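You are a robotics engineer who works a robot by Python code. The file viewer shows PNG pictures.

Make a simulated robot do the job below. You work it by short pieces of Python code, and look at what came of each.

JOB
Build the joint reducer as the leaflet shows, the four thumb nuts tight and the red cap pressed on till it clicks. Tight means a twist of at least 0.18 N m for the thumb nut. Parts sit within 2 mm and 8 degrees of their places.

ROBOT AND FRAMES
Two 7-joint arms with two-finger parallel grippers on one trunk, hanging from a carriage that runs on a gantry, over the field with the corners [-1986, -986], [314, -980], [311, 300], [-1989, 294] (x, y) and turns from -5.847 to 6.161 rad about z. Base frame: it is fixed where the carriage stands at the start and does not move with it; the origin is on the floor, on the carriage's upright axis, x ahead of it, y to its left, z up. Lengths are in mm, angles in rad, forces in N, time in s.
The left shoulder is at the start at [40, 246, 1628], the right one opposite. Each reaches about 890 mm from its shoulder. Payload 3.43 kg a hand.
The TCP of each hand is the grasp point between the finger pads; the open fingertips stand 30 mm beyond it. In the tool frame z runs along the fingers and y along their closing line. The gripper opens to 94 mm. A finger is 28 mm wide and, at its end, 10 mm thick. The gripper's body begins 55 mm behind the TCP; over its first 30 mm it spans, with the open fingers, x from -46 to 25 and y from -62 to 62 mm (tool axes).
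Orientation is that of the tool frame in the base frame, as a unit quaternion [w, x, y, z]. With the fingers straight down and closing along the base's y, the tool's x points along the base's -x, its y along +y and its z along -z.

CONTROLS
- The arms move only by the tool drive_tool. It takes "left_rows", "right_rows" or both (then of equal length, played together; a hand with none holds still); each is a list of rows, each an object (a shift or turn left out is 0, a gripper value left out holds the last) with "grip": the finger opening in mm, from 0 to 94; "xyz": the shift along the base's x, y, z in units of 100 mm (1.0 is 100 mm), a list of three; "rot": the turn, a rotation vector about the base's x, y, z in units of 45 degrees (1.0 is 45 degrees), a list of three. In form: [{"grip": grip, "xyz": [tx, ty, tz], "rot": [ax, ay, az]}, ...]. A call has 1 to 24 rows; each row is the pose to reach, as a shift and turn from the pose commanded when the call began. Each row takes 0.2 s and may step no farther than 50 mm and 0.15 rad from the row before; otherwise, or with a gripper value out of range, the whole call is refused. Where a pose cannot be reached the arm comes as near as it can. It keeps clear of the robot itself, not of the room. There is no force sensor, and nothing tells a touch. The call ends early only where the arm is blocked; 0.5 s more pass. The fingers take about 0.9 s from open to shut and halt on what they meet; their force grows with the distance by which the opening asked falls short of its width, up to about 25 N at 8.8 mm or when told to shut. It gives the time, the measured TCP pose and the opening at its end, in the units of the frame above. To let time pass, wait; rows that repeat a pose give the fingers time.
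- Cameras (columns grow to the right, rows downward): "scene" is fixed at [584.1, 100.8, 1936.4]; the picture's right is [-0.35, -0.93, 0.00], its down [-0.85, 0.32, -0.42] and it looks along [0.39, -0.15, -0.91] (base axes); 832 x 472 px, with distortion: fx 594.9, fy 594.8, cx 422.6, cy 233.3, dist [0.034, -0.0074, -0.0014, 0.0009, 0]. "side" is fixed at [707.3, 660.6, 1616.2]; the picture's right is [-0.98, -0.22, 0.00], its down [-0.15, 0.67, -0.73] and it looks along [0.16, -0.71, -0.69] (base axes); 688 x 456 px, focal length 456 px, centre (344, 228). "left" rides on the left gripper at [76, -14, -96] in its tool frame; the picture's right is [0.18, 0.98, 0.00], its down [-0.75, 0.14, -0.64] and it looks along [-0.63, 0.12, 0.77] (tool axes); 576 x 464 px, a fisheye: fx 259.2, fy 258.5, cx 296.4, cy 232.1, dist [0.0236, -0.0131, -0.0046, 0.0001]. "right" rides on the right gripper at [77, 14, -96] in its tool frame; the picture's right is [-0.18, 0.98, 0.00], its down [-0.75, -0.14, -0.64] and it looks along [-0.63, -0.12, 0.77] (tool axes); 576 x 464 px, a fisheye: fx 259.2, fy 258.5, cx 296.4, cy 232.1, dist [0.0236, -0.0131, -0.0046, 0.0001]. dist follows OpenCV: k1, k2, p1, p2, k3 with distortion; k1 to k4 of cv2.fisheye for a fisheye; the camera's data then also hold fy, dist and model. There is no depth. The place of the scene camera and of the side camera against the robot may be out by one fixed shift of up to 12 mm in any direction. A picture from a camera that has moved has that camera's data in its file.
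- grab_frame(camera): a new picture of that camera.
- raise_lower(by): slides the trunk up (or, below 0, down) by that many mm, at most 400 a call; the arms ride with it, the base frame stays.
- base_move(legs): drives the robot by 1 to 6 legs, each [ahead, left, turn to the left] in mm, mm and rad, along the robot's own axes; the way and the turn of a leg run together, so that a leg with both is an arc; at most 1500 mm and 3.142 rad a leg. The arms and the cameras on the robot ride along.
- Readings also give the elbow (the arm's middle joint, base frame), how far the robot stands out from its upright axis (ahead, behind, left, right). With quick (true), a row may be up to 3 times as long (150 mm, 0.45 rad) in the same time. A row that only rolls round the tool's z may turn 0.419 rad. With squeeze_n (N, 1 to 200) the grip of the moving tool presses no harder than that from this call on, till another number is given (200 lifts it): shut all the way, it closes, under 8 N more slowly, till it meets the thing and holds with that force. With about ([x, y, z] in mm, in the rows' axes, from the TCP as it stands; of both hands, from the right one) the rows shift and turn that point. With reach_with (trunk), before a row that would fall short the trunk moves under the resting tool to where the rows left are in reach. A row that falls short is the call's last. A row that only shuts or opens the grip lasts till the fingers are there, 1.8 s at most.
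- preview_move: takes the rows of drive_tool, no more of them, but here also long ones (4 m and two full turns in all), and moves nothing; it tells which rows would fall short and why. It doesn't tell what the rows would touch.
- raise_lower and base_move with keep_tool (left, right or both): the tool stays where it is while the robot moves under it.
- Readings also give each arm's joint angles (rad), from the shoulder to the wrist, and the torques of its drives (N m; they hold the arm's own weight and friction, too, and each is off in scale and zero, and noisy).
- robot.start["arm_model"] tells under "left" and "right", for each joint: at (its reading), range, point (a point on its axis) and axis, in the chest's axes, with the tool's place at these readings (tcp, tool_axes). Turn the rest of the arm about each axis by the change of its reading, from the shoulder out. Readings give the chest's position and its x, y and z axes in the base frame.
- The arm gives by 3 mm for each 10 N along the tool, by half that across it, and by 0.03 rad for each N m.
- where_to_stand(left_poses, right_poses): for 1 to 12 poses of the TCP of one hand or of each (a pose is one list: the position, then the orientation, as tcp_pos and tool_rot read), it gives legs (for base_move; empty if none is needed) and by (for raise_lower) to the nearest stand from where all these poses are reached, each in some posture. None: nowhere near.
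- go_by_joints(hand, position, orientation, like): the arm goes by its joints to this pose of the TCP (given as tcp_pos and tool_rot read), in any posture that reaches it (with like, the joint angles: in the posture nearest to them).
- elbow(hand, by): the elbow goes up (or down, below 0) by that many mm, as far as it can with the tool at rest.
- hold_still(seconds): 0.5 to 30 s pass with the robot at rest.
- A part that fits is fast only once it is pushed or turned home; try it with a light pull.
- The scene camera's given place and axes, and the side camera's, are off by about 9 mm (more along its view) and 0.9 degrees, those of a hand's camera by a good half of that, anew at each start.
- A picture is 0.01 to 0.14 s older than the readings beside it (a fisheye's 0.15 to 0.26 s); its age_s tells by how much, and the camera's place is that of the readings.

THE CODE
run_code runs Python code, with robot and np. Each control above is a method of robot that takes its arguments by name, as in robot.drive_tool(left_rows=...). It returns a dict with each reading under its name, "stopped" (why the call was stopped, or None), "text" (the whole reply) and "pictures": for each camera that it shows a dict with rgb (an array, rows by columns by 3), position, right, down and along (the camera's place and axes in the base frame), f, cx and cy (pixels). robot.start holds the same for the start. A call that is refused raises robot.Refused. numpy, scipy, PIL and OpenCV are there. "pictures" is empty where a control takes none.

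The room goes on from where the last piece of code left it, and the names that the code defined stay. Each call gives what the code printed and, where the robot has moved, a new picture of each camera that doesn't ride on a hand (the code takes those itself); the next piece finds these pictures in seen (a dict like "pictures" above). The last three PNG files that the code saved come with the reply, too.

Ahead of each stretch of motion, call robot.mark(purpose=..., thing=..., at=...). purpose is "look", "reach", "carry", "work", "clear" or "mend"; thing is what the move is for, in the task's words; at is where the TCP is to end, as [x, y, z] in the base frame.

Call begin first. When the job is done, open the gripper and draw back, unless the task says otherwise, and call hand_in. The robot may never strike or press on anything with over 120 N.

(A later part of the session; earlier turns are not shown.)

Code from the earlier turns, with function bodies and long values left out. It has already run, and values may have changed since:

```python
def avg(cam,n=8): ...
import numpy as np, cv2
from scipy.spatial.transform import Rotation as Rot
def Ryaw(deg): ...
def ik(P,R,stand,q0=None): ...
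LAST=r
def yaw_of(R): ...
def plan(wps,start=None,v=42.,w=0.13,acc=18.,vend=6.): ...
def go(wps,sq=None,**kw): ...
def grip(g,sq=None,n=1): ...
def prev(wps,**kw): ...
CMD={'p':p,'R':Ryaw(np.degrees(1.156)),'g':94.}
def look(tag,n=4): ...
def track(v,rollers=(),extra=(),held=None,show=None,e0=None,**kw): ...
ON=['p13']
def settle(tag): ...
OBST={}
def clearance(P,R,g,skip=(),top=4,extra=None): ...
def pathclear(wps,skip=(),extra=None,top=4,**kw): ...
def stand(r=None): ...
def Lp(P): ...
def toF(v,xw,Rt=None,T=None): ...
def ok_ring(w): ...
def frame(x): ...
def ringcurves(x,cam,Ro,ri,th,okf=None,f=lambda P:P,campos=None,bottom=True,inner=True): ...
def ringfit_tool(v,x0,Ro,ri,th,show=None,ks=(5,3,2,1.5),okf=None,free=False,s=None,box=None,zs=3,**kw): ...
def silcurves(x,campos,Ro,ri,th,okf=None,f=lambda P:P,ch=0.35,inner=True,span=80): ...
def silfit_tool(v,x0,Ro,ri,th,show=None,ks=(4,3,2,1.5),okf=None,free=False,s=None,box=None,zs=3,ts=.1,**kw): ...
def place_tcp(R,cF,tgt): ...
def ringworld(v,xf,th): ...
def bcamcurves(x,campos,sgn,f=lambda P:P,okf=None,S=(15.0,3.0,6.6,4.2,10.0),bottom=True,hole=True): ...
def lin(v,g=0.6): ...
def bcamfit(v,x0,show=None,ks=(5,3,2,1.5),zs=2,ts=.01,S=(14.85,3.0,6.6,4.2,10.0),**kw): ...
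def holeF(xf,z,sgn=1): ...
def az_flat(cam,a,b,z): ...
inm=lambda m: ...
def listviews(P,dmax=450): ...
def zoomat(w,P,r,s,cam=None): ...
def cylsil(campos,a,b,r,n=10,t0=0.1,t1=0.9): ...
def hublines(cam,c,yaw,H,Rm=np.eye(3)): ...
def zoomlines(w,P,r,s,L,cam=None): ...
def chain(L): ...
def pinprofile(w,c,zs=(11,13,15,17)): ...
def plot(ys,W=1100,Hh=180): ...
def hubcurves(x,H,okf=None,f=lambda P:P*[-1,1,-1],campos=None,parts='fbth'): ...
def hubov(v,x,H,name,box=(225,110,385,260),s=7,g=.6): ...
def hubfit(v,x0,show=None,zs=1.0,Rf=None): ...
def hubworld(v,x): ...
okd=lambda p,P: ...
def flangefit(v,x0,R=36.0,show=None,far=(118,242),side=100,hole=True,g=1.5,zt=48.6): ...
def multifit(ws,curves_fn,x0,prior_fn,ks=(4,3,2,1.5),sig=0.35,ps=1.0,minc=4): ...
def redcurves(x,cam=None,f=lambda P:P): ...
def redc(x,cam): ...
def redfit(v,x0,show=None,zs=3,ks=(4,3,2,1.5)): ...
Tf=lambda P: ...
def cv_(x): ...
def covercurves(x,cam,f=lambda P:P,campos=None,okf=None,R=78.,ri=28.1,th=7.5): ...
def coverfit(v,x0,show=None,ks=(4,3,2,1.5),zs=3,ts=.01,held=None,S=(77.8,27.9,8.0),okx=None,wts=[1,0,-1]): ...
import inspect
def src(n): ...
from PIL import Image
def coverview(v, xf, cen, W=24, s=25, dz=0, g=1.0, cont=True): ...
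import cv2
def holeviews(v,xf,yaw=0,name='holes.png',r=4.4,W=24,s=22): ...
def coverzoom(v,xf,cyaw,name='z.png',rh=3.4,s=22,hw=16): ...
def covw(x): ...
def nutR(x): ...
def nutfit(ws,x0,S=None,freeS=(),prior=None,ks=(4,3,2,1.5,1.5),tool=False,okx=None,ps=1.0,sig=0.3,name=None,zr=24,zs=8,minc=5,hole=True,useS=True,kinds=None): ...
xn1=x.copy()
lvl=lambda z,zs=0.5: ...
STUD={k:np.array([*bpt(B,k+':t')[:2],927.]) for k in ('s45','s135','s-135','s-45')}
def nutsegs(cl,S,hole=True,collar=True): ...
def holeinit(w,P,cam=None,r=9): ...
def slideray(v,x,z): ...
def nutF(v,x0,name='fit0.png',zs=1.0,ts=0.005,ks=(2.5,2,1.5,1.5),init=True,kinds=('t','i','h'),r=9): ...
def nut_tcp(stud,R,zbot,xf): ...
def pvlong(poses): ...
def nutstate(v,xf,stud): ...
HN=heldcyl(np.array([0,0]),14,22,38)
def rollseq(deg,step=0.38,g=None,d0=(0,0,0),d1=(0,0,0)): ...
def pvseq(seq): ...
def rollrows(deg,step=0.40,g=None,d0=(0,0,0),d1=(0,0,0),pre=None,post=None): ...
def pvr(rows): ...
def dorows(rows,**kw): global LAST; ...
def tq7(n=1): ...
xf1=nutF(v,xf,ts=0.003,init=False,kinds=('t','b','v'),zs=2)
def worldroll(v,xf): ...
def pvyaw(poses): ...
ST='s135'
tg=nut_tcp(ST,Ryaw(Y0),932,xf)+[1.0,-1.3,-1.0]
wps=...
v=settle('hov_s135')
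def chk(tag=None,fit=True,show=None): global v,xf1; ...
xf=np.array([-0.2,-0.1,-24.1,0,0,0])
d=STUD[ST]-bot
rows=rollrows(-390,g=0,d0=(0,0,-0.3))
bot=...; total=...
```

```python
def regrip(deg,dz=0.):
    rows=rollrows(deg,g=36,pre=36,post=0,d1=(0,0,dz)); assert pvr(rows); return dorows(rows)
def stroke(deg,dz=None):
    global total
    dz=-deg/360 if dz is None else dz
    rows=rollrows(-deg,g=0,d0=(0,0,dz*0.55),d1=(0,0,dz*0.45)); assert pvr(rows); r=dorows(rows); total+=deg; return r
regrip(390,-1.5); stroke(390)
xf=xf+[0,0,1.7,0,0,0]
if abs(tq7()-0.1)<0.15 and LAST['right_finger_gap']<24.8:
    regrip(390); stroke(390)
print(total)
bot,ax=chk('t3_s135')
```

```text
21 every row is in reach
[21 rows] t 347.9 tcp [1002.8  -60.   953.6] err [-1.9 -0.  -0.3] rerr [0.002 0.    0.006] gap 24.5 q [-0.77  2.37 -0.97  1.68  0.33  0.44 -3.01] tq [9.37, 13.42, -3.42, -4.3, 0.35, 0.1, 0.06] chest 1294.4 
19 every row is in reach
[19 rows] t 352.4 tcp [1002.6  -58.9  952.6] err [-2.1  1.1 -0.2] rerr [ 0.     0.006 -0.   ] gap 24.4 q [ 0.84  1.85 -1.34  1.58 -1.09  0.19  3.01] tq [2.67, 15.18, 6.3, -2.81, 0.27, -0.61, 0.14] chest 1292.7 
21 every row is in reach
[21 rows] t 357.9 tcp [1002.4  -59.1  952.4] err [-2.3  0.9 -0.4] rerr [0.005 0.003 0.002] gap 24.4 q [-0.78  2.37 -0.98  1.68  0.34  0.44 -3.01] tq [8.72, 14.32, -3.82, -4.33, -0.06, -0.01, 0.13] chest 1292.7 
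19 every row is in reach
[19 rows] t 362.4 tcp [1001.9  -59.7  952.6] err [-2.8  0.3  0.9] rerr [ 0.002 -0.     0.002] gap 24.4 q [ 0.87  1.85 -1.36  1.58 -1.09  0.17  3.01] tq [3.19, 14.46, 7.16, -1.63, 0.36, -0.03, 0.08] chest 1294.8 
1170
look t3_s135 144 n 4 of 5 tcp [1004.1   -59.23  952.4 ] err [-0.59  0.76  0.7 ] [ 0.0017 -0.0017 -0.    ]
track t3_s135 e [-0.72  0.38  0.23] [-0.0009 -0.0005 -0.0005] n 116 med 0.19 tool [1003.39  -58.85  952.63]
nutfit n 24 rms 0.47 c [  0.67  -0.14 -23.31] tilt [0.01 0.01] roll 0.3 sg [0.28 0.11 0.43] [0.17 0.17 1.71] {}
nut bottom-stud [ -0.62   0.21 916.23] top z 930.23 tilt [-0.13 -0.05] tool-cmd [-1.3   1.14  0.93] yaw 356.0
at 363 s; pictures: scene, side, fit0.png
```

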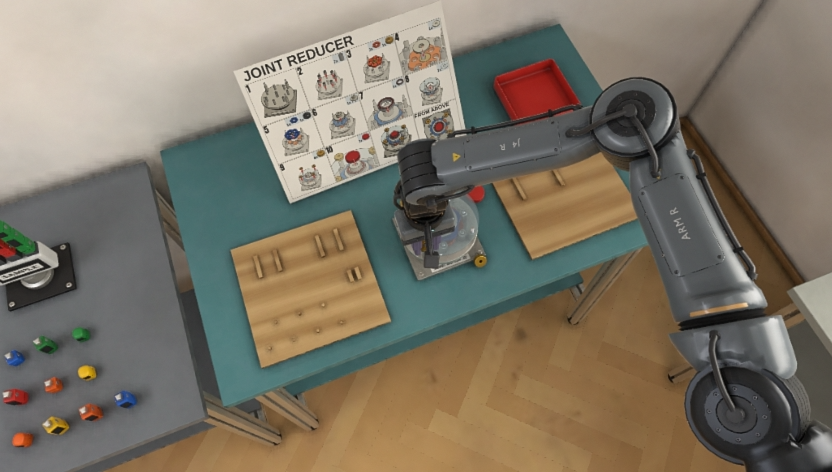

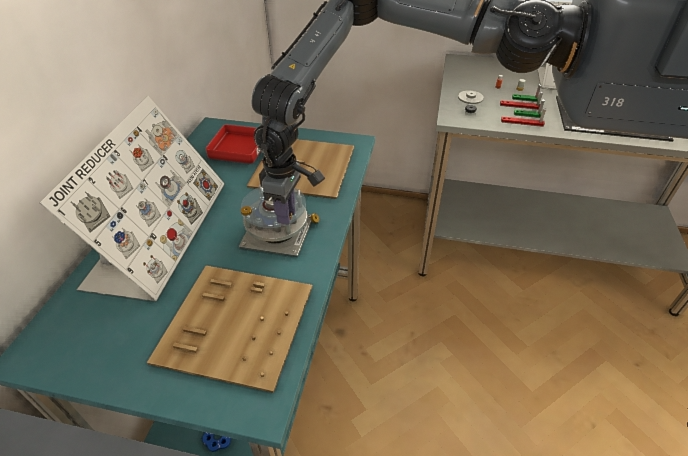

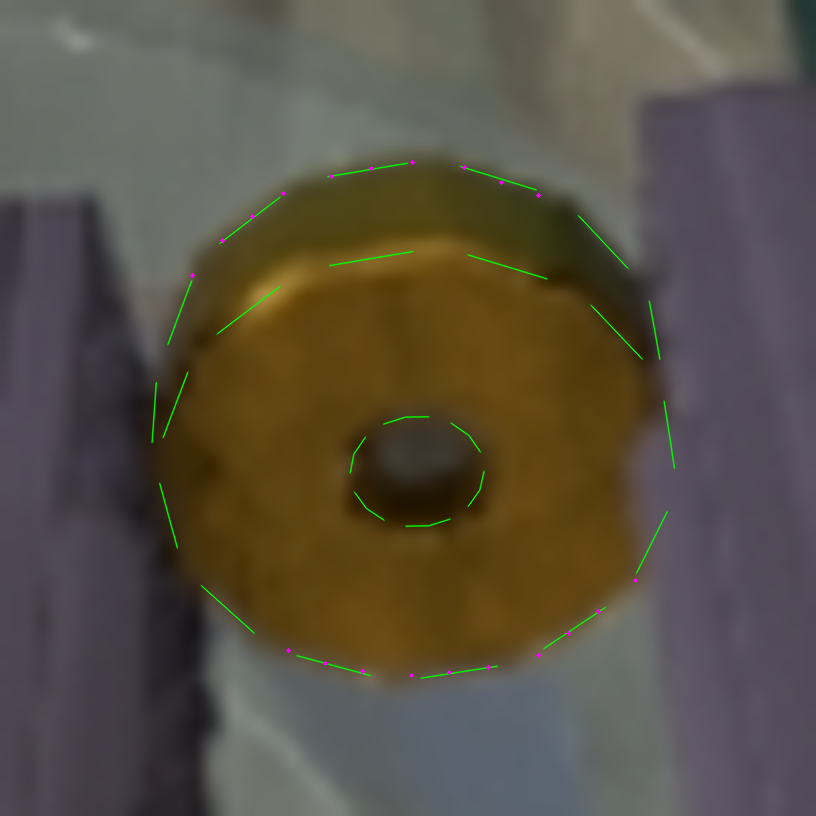

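```python
regrip(390,0); stroke(330,-0.8)
print(total,tq7(),LAST['right_finger_gap'])
xf=xf1*[1,1,1,1,1,0]
v=look('t4_s135'); track(v,rollers=ON,held=HN)
def lagfit(v,xf,name='fit0.png'):
    best=None
    for r0 in (0,10,20):
        import io,contextlib
        buf=io.StringIO()
        with contextlib.redirect_stdout(buf): x=nutF(v,np.r_[xf[:5],np.radians(r0)],ts=0.003,init=False,kinds=('t','b','v'),zs=1,name=None)
        rms=float(buf.getvalue().split('rms')[1].split()[0])
        if best is None or rms<best[0]: best=(rms,x)
    x=nutF(v,best[1],ts=0.003,init=False,kinds=('t','b','v'),zs=1,name=name); print('lag',np.degrees(x[5]).round(1),'world roll',worldroll(v,x).round(1)); return x
xf=lagfit(v,xf); nutstate(v,xf,ST)
```

```text
21 every row is in reach
[21 rows] t 368.7 tcp [1002.9  -60.1  951.3] err [-1.8 -0.1 -0.4] rerr [0.008 0.002 0.002] gap 24.4 q [-0.78  2.36 -0.97  1.67  0.35  0.43 -3.  ] tq [8.69, 13.45, -4.33, -4.08, -0.16, -0.06, 0.09] chest 1295.8 
16 every row is in reach
[16 rows] t 372.3 tcp [1002.7  -59.8  951. ] err [-2.   0.2  0.1] rerr [-0.002  0.004  0.005] gap 24.3 q [ 0.42  1.9  -1.1   1.61 -0.9   0.28  2.05] tq [4.36, 20.04, 5.58, -3.47, 0.08, -0.3, 0.28] chest 1296.3 
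1500 0.28 24.3
look t4_s135 145 n 4 of 5 tcp [1003.26  -57.75  951.5 ] err [-1.43  2.24  0.6 ] [ 0.0013 -0.0005  0.004 ]
track t4_s135 e [2.7  0.47 0.12] [ 0.002  -0.0024  0.0022] n 141 med 0.36 tool [1005.96  -57.28  951.62]
nutfit n 23 rms 0.39 c [  0.32   0.03 -22.79] tilt [0.03 0.01] roll 26.2 sg [0.26 0.11 0.4 ] [0.17 0.17 1.73] {}
lag 26.2 world roll 22.6
nut bottom-stud [  2.33   2.24 914.84] top z 928.84 tilt [-0.14 -0.2 ] tool-cmd [1.27 2.71 0.72] yaw 56.4
at 372 s; pictures: scene, side, fit0.png
```

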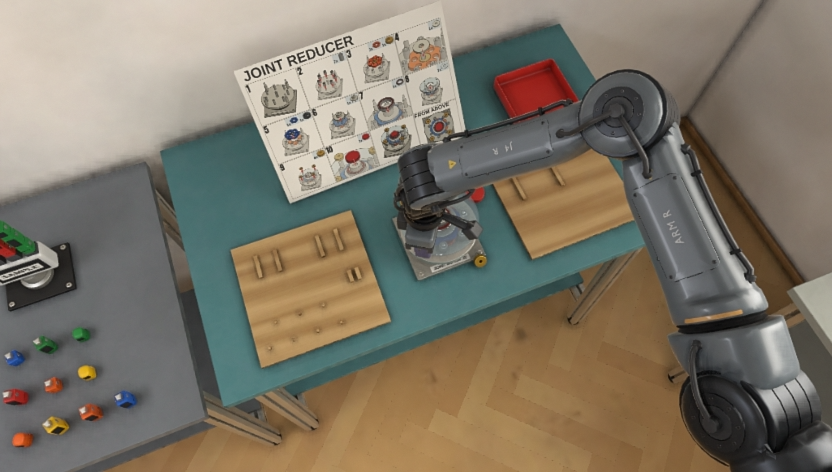

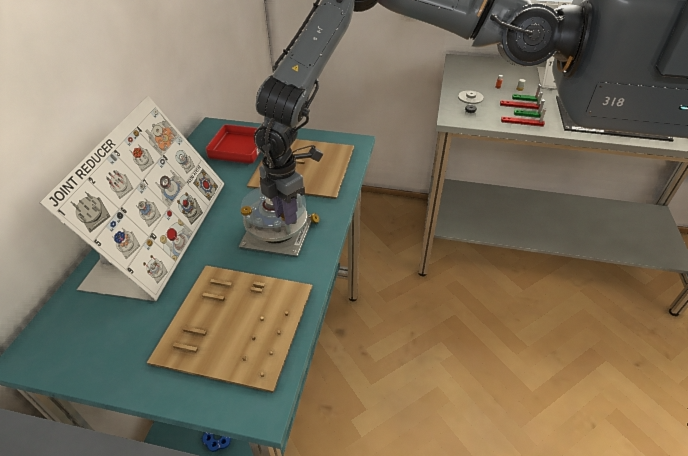

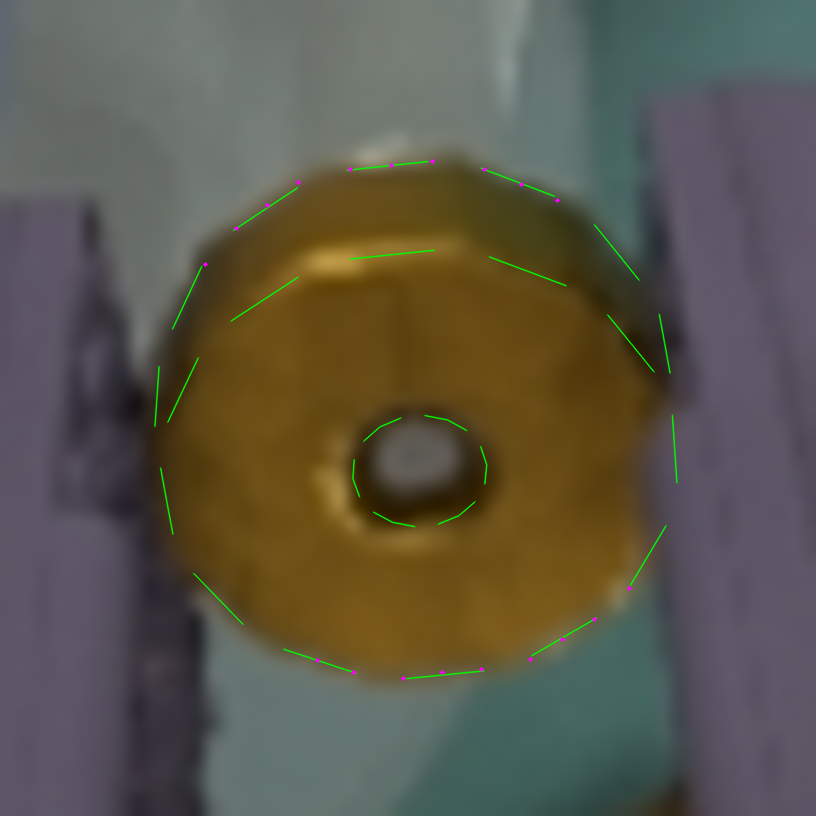

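```python
v=look('t4b_s135'); track(v,rollers=ON,held=HN,show='trk.png'); nutstate(v,xf,ST)
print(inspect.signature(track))
track(v,rollers=ON,held=HN,e0=np.array([0.5,-1.0,0.2,0,0,0])); nutstate(v,xf,ST)
```

```text
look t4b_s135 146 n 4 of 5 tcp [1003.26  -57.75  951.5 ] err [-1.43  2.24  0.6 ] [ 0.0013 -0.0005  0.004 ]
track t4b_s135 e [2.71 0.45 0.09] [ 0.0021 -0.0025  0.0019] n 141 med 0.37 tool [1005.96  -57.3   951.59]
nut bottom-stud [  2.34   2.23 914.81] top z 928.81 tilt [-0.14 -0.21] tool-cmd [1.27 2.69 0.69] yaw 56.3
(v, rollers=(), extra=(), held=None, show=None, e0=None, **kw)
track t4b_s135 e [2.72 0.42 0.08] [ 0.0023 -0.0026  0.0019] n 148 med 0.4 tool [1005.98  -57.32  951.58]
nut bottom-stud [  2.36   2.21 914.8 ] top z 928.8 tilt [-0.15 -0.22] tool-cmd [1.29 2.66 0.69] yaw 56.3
at 372 s; pictures: trk.png
```

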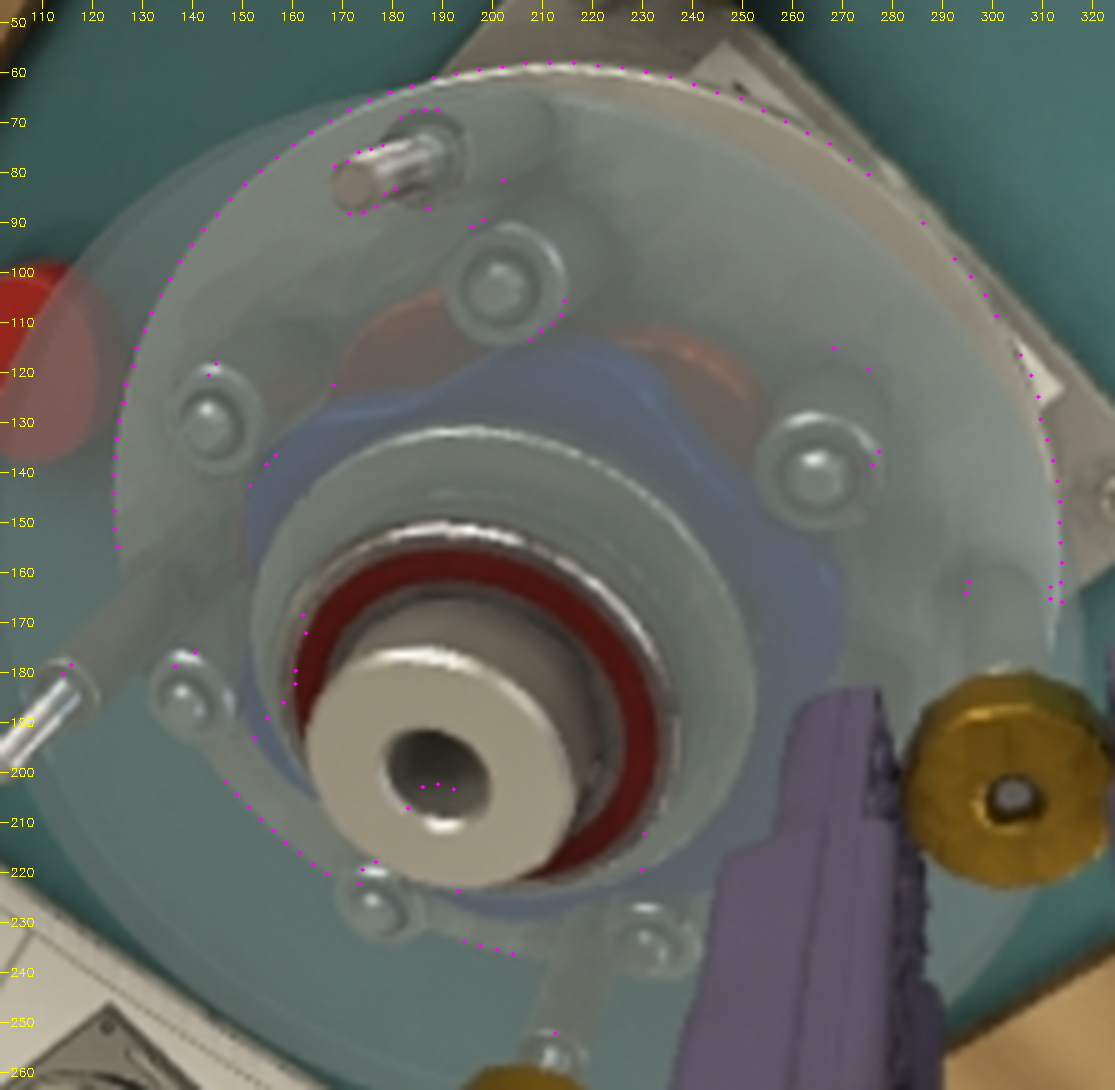

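```python
old=np.array(Image.open('sc.png').convert('RGB'))
new=np.array(Image.fromarray(avg('scene',6)['rgb'].astype(np.uint8) if isinstance(avg('scene',1),dict) else avg('scene',6).astype(np.uint8)).resize((1664,944),Image.LANCZOS))
box=(760,360,1010,580)
a=old[box[1]:box[3],box[0]:box[2]]; b_=new[box[1]:box[3],box[0]:box[2]]
ga=cv2.cvtColor(a,cv2.COLOR_RGB2GRAY); gb=cv2.cvtColor(b_,cv2.COLOR_RGB2GRAY)
mix=np.dstack([ga,gb,gb])
Image.fromarray(cv2.resize(np.hstack([a,b_,mix]),None,fx=2.4,fy=2.4,interpolation=cv2.INTER_CUBIC)).save('z.png')
Image.fromarray(v['rgb']).resize((1152,928),Image.LANCZOS).save('cur.png')
```

```text
at 372 s; pictures: z.png, cur.png
```

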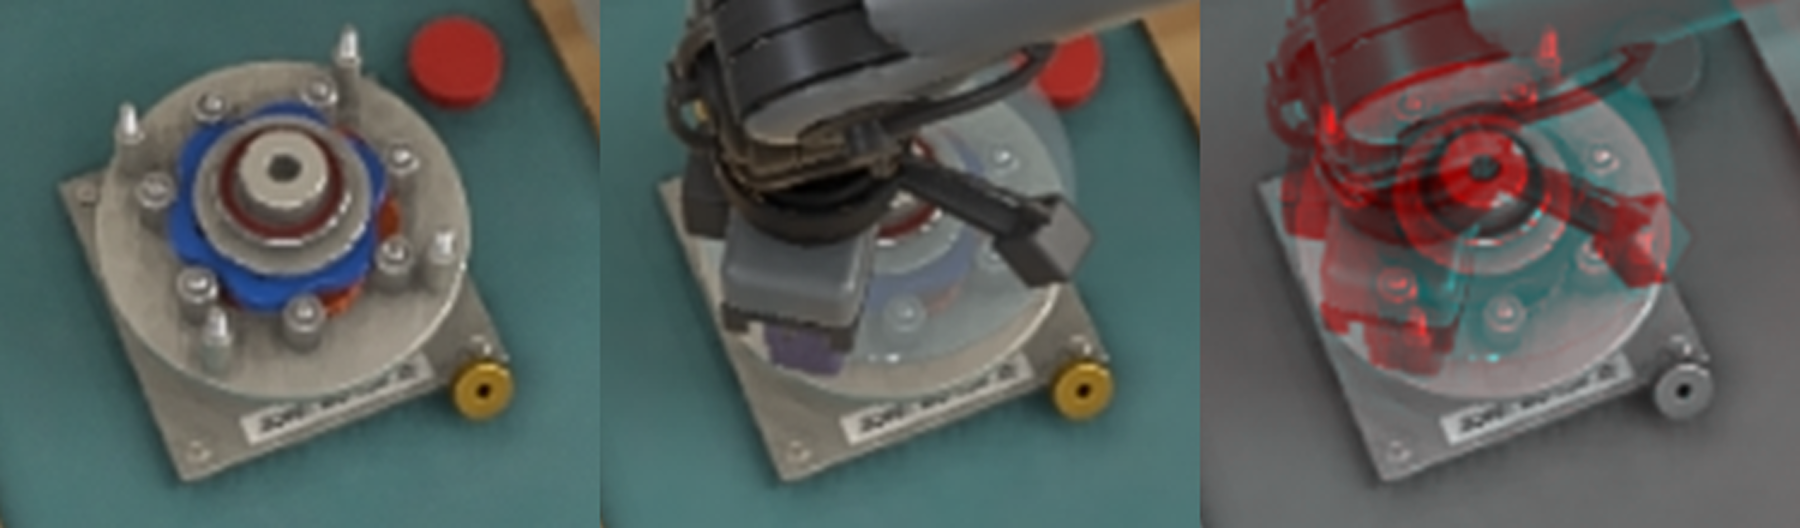

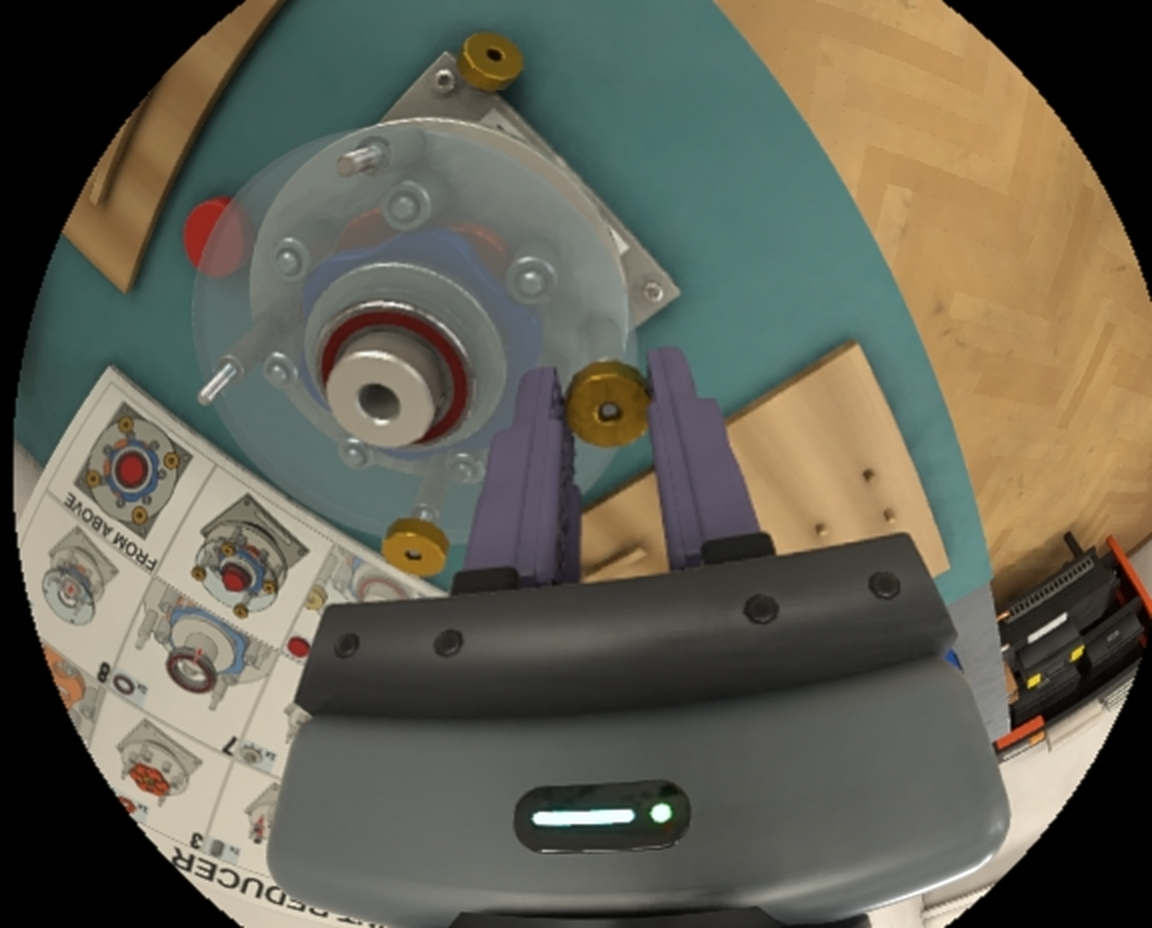

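```python
v=settle('t4c_s135'); track(v,rollers=ON,held=HN); xf=lagfit(v,xf); nutstate(v,xf,ST); print(tq7(),LAST['right_finger_gap'])
```

```text
look t4c_s135 147 n 4 of 5 tcp [1003.26  -57.77  951.49] err [-1.43  2.22  0.59] [ 0.0013 -0.0003  0.0036]
track t4c_s135 e [ 0.28 -1.35  0.24] [-0.0009 -0.0001 -0.0009] n 170 med 0.19 tool [1003.54  -59.12  951.73]
nutfit n 23 rms 0.35 c [  0.29  -0.08 -22.93] tilt [0.04 0.01] roll 0.4 sg [0.26 0.12 0.4 ] [0.17 0.17 1.77] {}
lag 0.4 world roll 26.5
nut bottom-stud [ -0.11   0.21 914.8 ] top z 928.8 tilt [ 0.02 -0.04] tool-cmd [-1.15  0.86  0.83] yaw 56.2
0.24 24.3
at 373 s; pictures: scene, side, fit0.png
```

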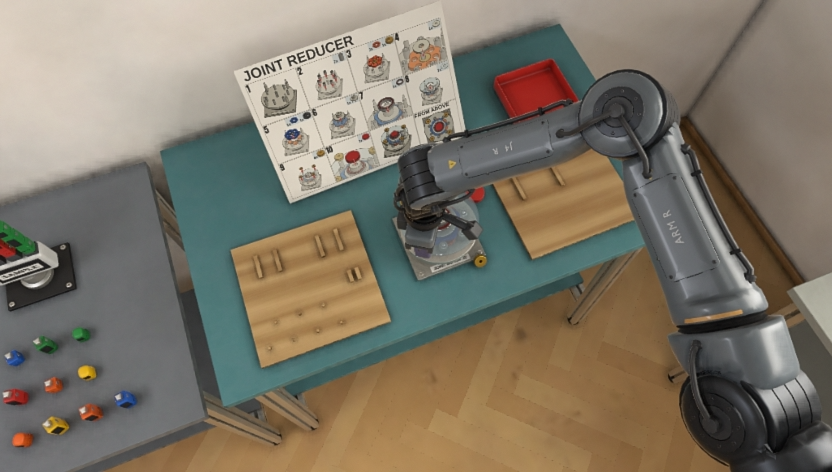

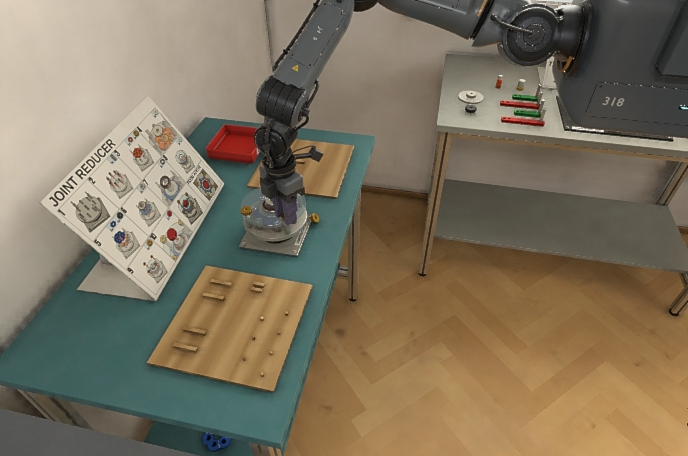

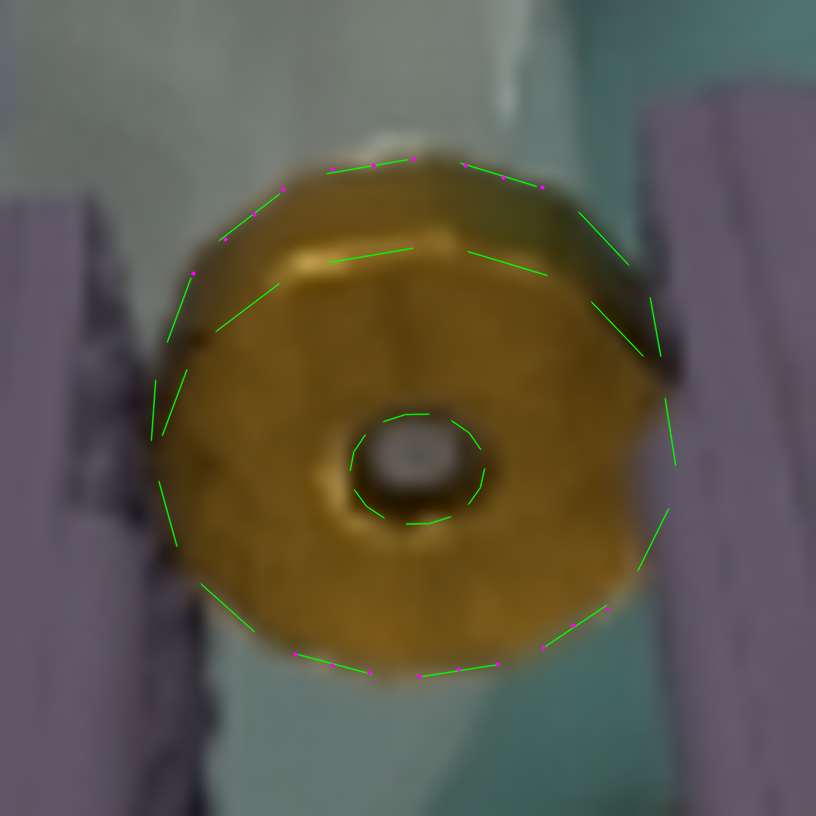

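```python
r=dorows([dict(grip=0.,xyz=[0.,0.,0.],rot=[0.,0.,-5/45])])
print(r['right_joint torques'][6],r['right_finger_gap'])
v=settle('t5_s135'); track(v,rollers=ON,held=HN); xf=lagfit(v,xf); print(tq7())
xn1c,_=nutfit([v],xn1,name='fit1.png',ks=(3,2,1.5),prior=lambda x:np.r_[(x[2]-xn1[2])/0.5,(x[3:5]-xn1[3:5])/0.03])
```

```text
[1 rows] t 373.4 tcp [1002.7  -59.9  951. ] err [-2.   0.1  0.1] rerr [0.001 0.007 0.014] gap 24.3 q [ 0.43  1.89 -1.11  1.6  -0.91  0.28  2.13] tq [4.36, 20.23, 5.51, -4.13, -0.07, -0.34, 0.41] chest 1296.3 
0.41 24.3
look t5_s135 148 n 4 of 5 tcp [1004.11  -58.65  950.86] err [-0.58  1.34 -0.04] [0.002  0.0042 0.0069]
track t5_s135 e [-0.73 -0.65  0.88] [-0.0008 -0.0007 -0.0003] n 162 med 0.2 tool [1003.38  -59.29  951.74]
nutfit n 23 rms 0.47 c [  0.36   0.1  -22.72] tilt [0.06 0.01] roll 5.5 sg [0.27 0.12 0.41] [0.17 0.17 1.84] {}
lag 5.5 world roll 26.9
0.33
nutfit n 79 rms 1.03 c [ 965.89 -164.97  833.71] tilt [ -1.48 -46.93] roll 10.5 sg [0.08 0.13 0.46] [0.88 0.68 1.92] {}
at 374 s; pictures: scene, side, fit0.png, fit1.png
```

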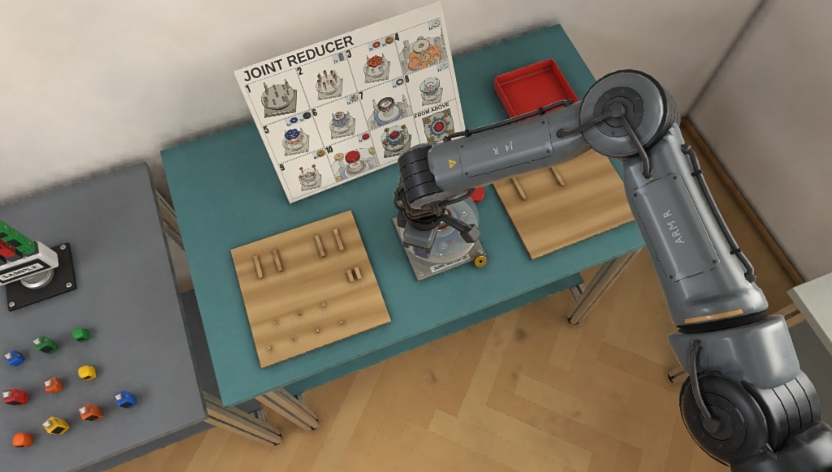

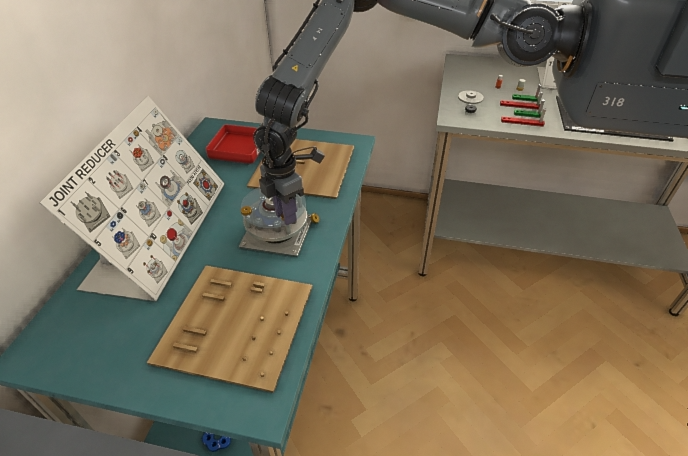

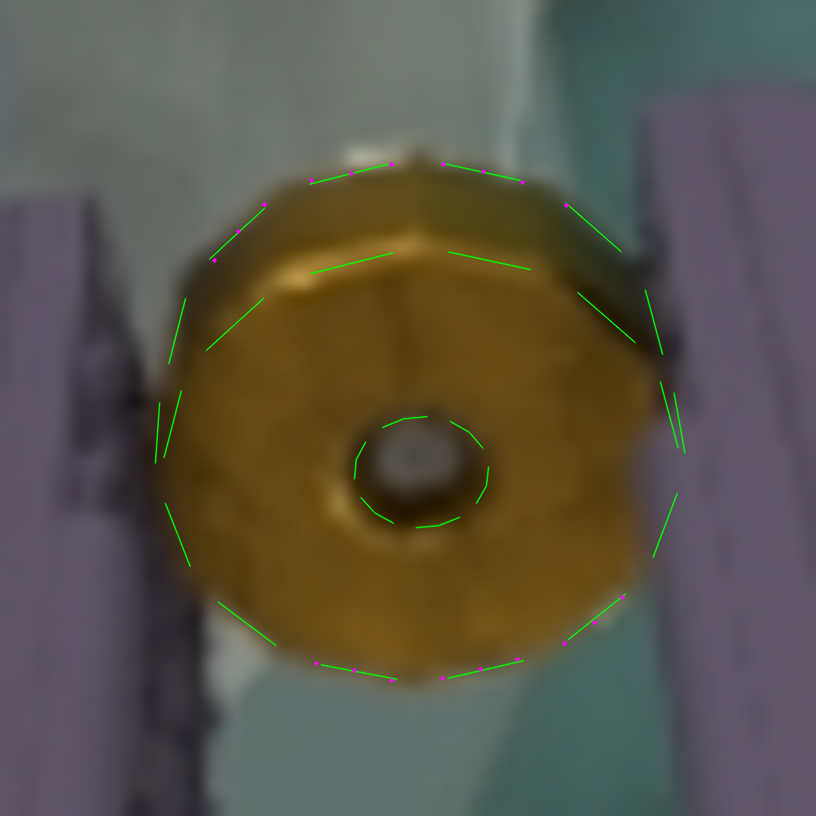

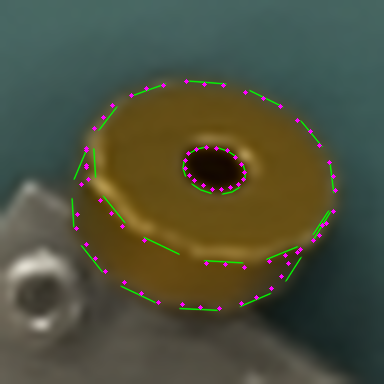

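```python
OBST['nut135']=('cyl',STUD['s135'][0],STUD['s135'][1],13,914,929)
CMD['R']=Ryaw(yaw_of(CMD['R'])); y0=yaw_of(CMD['R']); p0=CMD['p'].copy()
Ry_=lambda d:Rot.from_rotvec([0,np.radians(d),0]).as_matrix()
R1=Ry_(-50.3)@Ryaw(180)
G1=place_tcp(R1,np.array([1.5,0,-26.3]),xn1[:3]); pre=G1-R1[:,2]*22
print(G1,pre)
wps=[dict(p=p0+[0,0,28],R=Ryaw(y0+8),g=42,r=15,v=20),dict(p=[940,-110,965],R=Ry_(-20)@Ryaw(115),g=42,r=40),dict(p=pre-R1[:,2]*15+[0,4,6],R=Ry_(-47)@Ryaw(172),g=40,r=12),dict(p=pre,R=R1,g=40,v=14)]
prev(wps+[dict(p=G1,R=R1,g=38,v=8)],w=0.148); print(pathclear(wps,skip=('nut135',),start=(p0,CMD['R'],40)))
print(clearance(G1,R1,38,skip=('n1',)))
print(ik(G1,R1,stand(),np.array(LAST['right_joint angles'])))
```

```text
[ 946.23016301 -165.00455102  851.88931833] [ 929.3033728  -165.00455102  865.94221031]
24 rows: every row is in reach
[(5.1, 14, 'finger', 'cover'), (10.3, 23, 'finger', 'n1'), (15.7, 23, 'finger', 'table'), (17.3, 0, 'finger', 's135stud')]
[(1.7, 'finger', 'table'), (10.1, 'finger', 'bplate'), (15.2, 'finger', 'screw-1-1'), (15.9, 'finger', 'round')]
(array([ 1.52913681,  1.88388347, -2.55563   ,  2.04247994, -0.46810709, -1.26130994, -0.15327566]), np.float64(0.025044884043920336), array([ 880.08258683, -337.94469088, 1273.86110426]))
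at 374 s; pictures: scene, side
```

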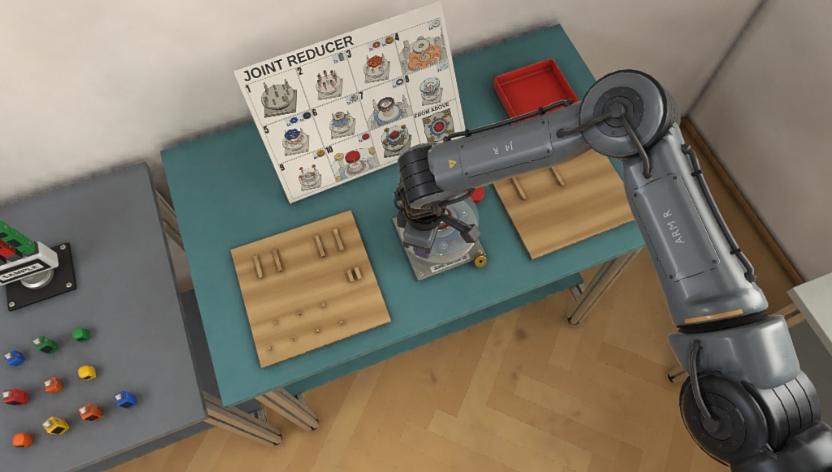

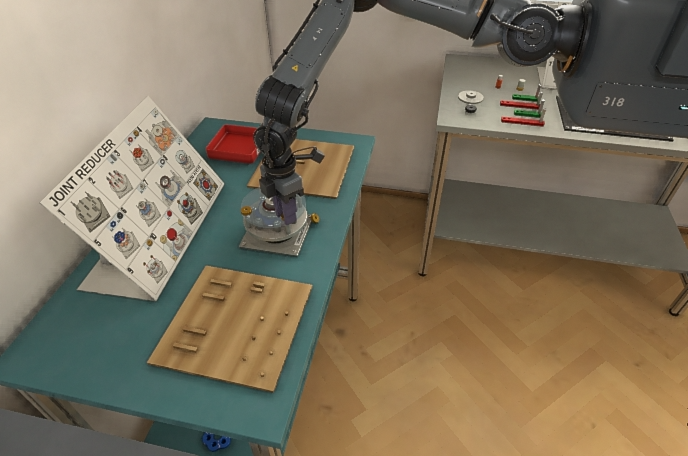

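```python
wps=[dict(p=p0+[0,0,28],R=Ryaw(y0+8),g=42,r=15,v=20),dict(p=[915,-115,962],R=Ry_(-22)@Ryaw(120),g=42,r=40),dict(p=pre-R1[:,2]*18+[0,3,5],R=Ry_(-48)@Ryaw(174),g=40,r=12),dict(p=pre,R=R1,g=40,v=14)]
prev(wps,w=0.148); print(len(plan(wps,w=0.148)),pathclear(wps,skip=('nut135',),start=(p0,CMD['R'],40)))
r=pvlong([(w_['p'],w_['R']) for w_ in wps]+[(G1,R1)])
```

```text
20 rows: every row is in reach
20 [(10.3, 22, 'finger', 'n1'), (15.7, 22, 'finger', 'table'), (17.4, 0, 'finger', 'cover'), (17.4, 0, 'finger', 's135stud')]
every row is in reach
at 374 s; pictures: scene, side
```

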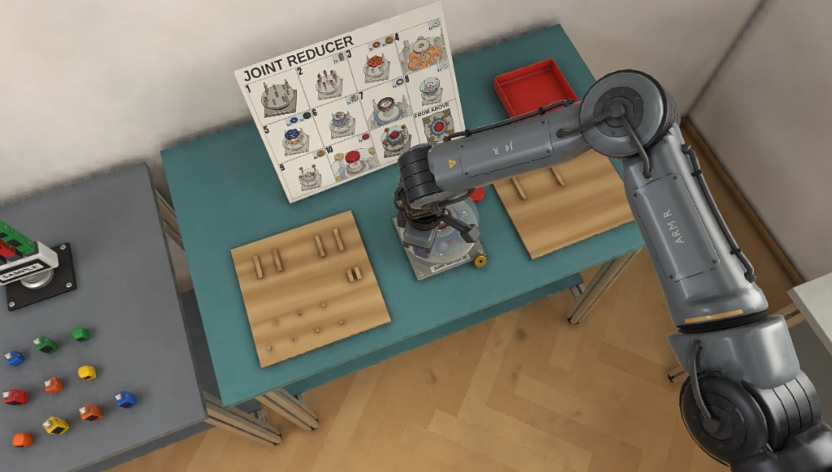

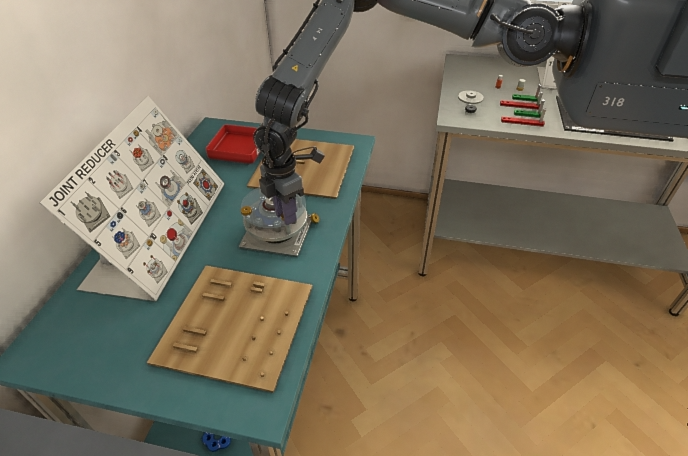

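```python
robot.mark(purpose='clear',thing='thumb nut',at=[float(p0[0]),float(p0[1]),float(p0[2]+28)])
r=grip(40)
robot.mark(purpose='reach',thing='thumb nut',at=[float(a) for a in G1])
r=go(wps,w=0.148)
v=settle('pre_n1')
Image.fromarray(v['rgb']).resize((1152,928),Image.LANCZOS).save('cur.png')
xg=toF(v,np.r_[xn1[:3],xn1[3:5],0]); print(xg)
xf=nutF(v,np.r_[xg[:5],0.],ts=0.01,zs=1.0)
```

```text
[1 rows] t 374.7 tcp [1004.   -60.   951.3] err [-0.7 -0.   0.4] rerr [0.001 0.007 0.001] gap 40.6 q [ 0.44  1.89 -1.11  1.6  -0.91  0.28  2.14] tq [4.72, 18.92, 6.44, -2.2, 0.18, 0.02, 0.19] chest 1296.2 
[20 rows] t 379.1 tcp [ 928.7 -165.4  865.5] err [-0.6 -0.4 -0.4] rerr [-0.005 -0.    -0.009] gap 40.6 q [-0.04  1.63 -1.06  2.08 -1.08 -1.2   0.7 ] tq [2.82, 17.25, 2.26, 2.52, -0.5, -0.5, 0.06] chest 1296.3 
look pre_n1 149 n 4 of 5 tcp [ 928.8  -163.42  867.05] err [-0.5   1.58  1.1 ] [-0.0027  0.0023 -0.0077]
[  1.91429123   1.21248399 -49.40594608  -0.00266667   0.00192731  -3.1364433 ]
nutfit n 58 rms 1.0 c [ -1.27   0.89 -46.15] tilt [-0.5  -0.66] roll 9.2 sg [0.28 0.06 0.5 ] [0.5  0.47 1.44] {}
at 380 s; pictures: scene, side, cur.png, fit0.png
```

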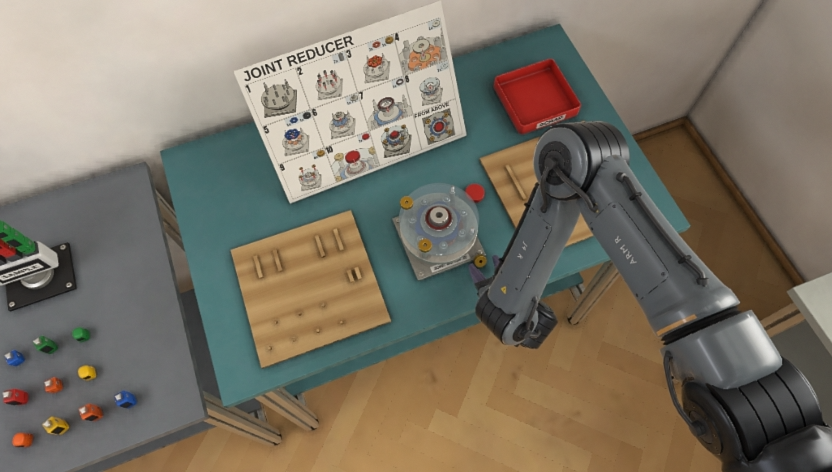

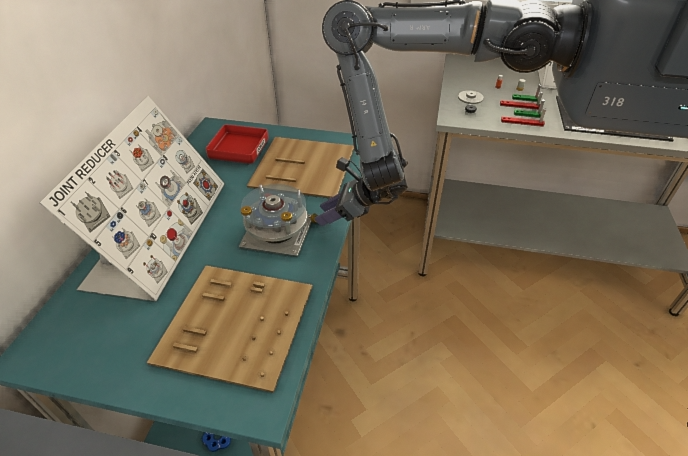

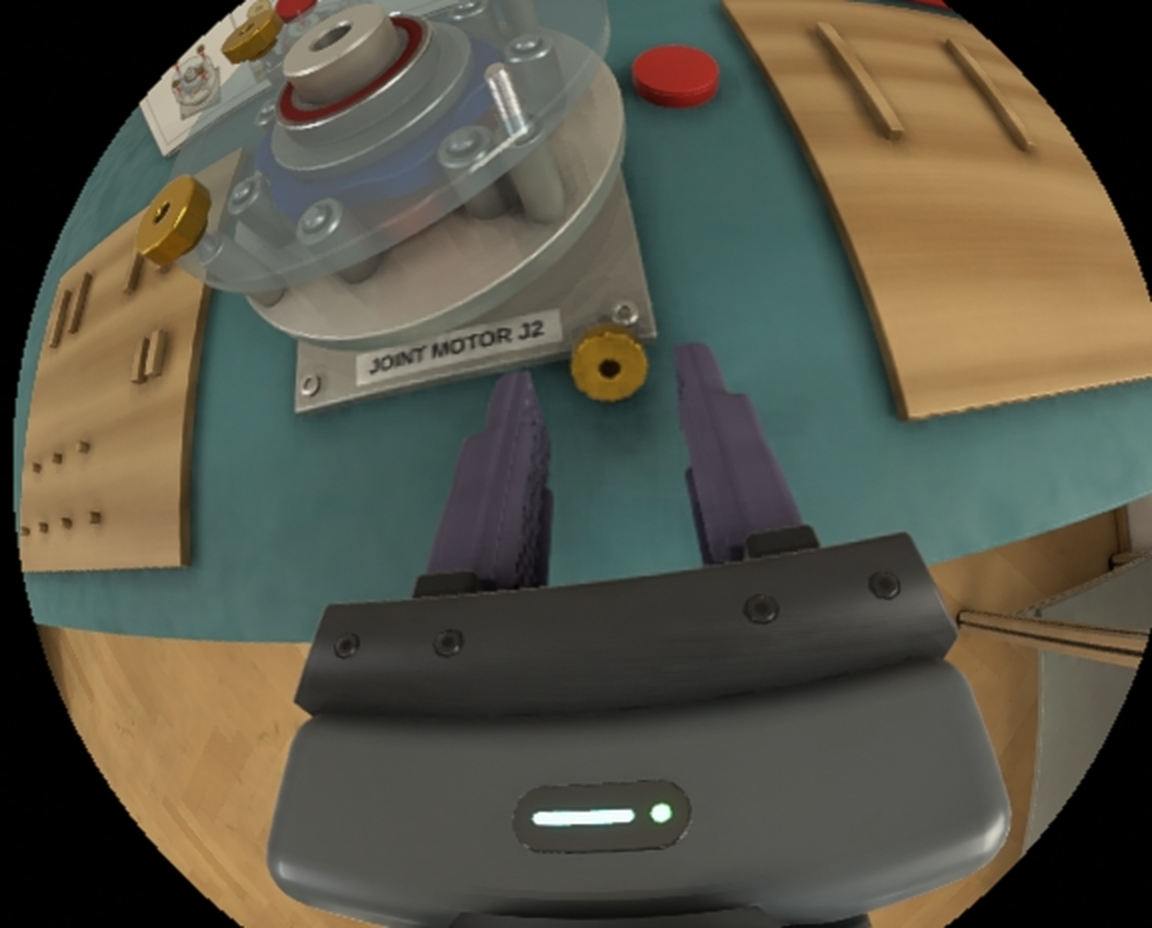

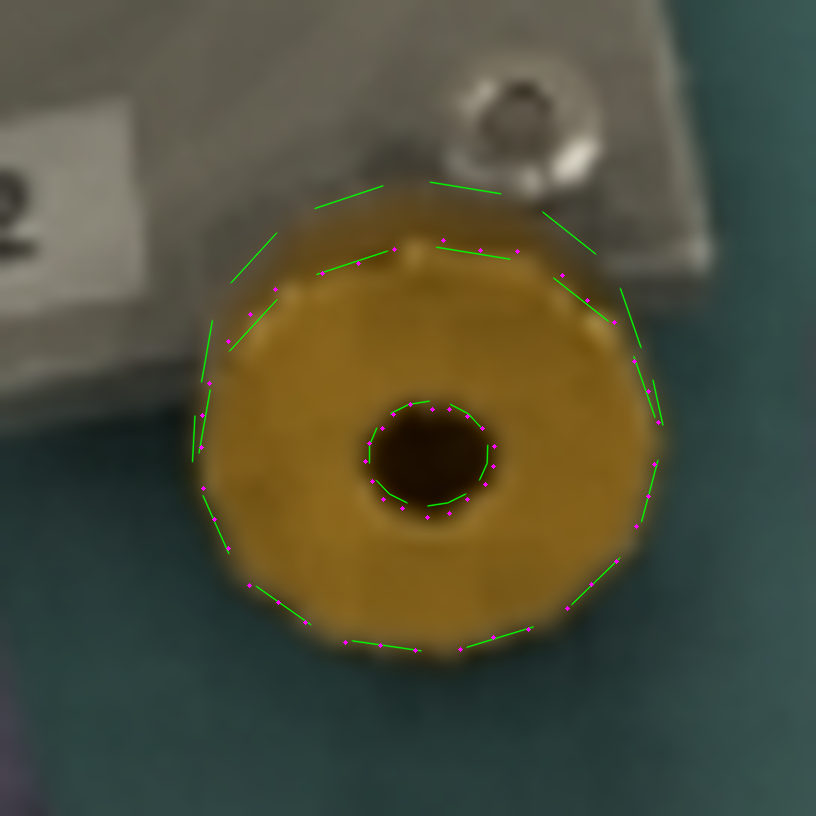

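```python
track(v,rollers=ON,show='trk.png')
xg=toF(v,np.r_[xn1[:3],xn1[3:5],0],Rt=v['TR'],T=v['T']); print(xg.round(3), (v['T']-CMD['p']).round(2))
xf=nutF(v,np.r_[xg[:5],0.16],ts=0.01,zs=2.0,kinds=('t','b','v'),init=False)
```

```text
track pre_n1 e [-0.73 -0.26 -0.32] [-0.003  -0.0015 -0.002 ] n 254 med 0.24 tool [ 928.07 -163.68  866.72]
[  1.274   0.781 -49.762  -0.006   0.     -3.137] [-1.24  1.33  0.78]
nutfit n 41 rms 0.7 c [  0.89   0.6  -49.34] tilt [-0.52 -0.09] roll 10.2 sg [0.26 0.08 0.46] [0.53 0.55 1.47] {}
at 380 s; pictures: trk.png, fit0.png
```

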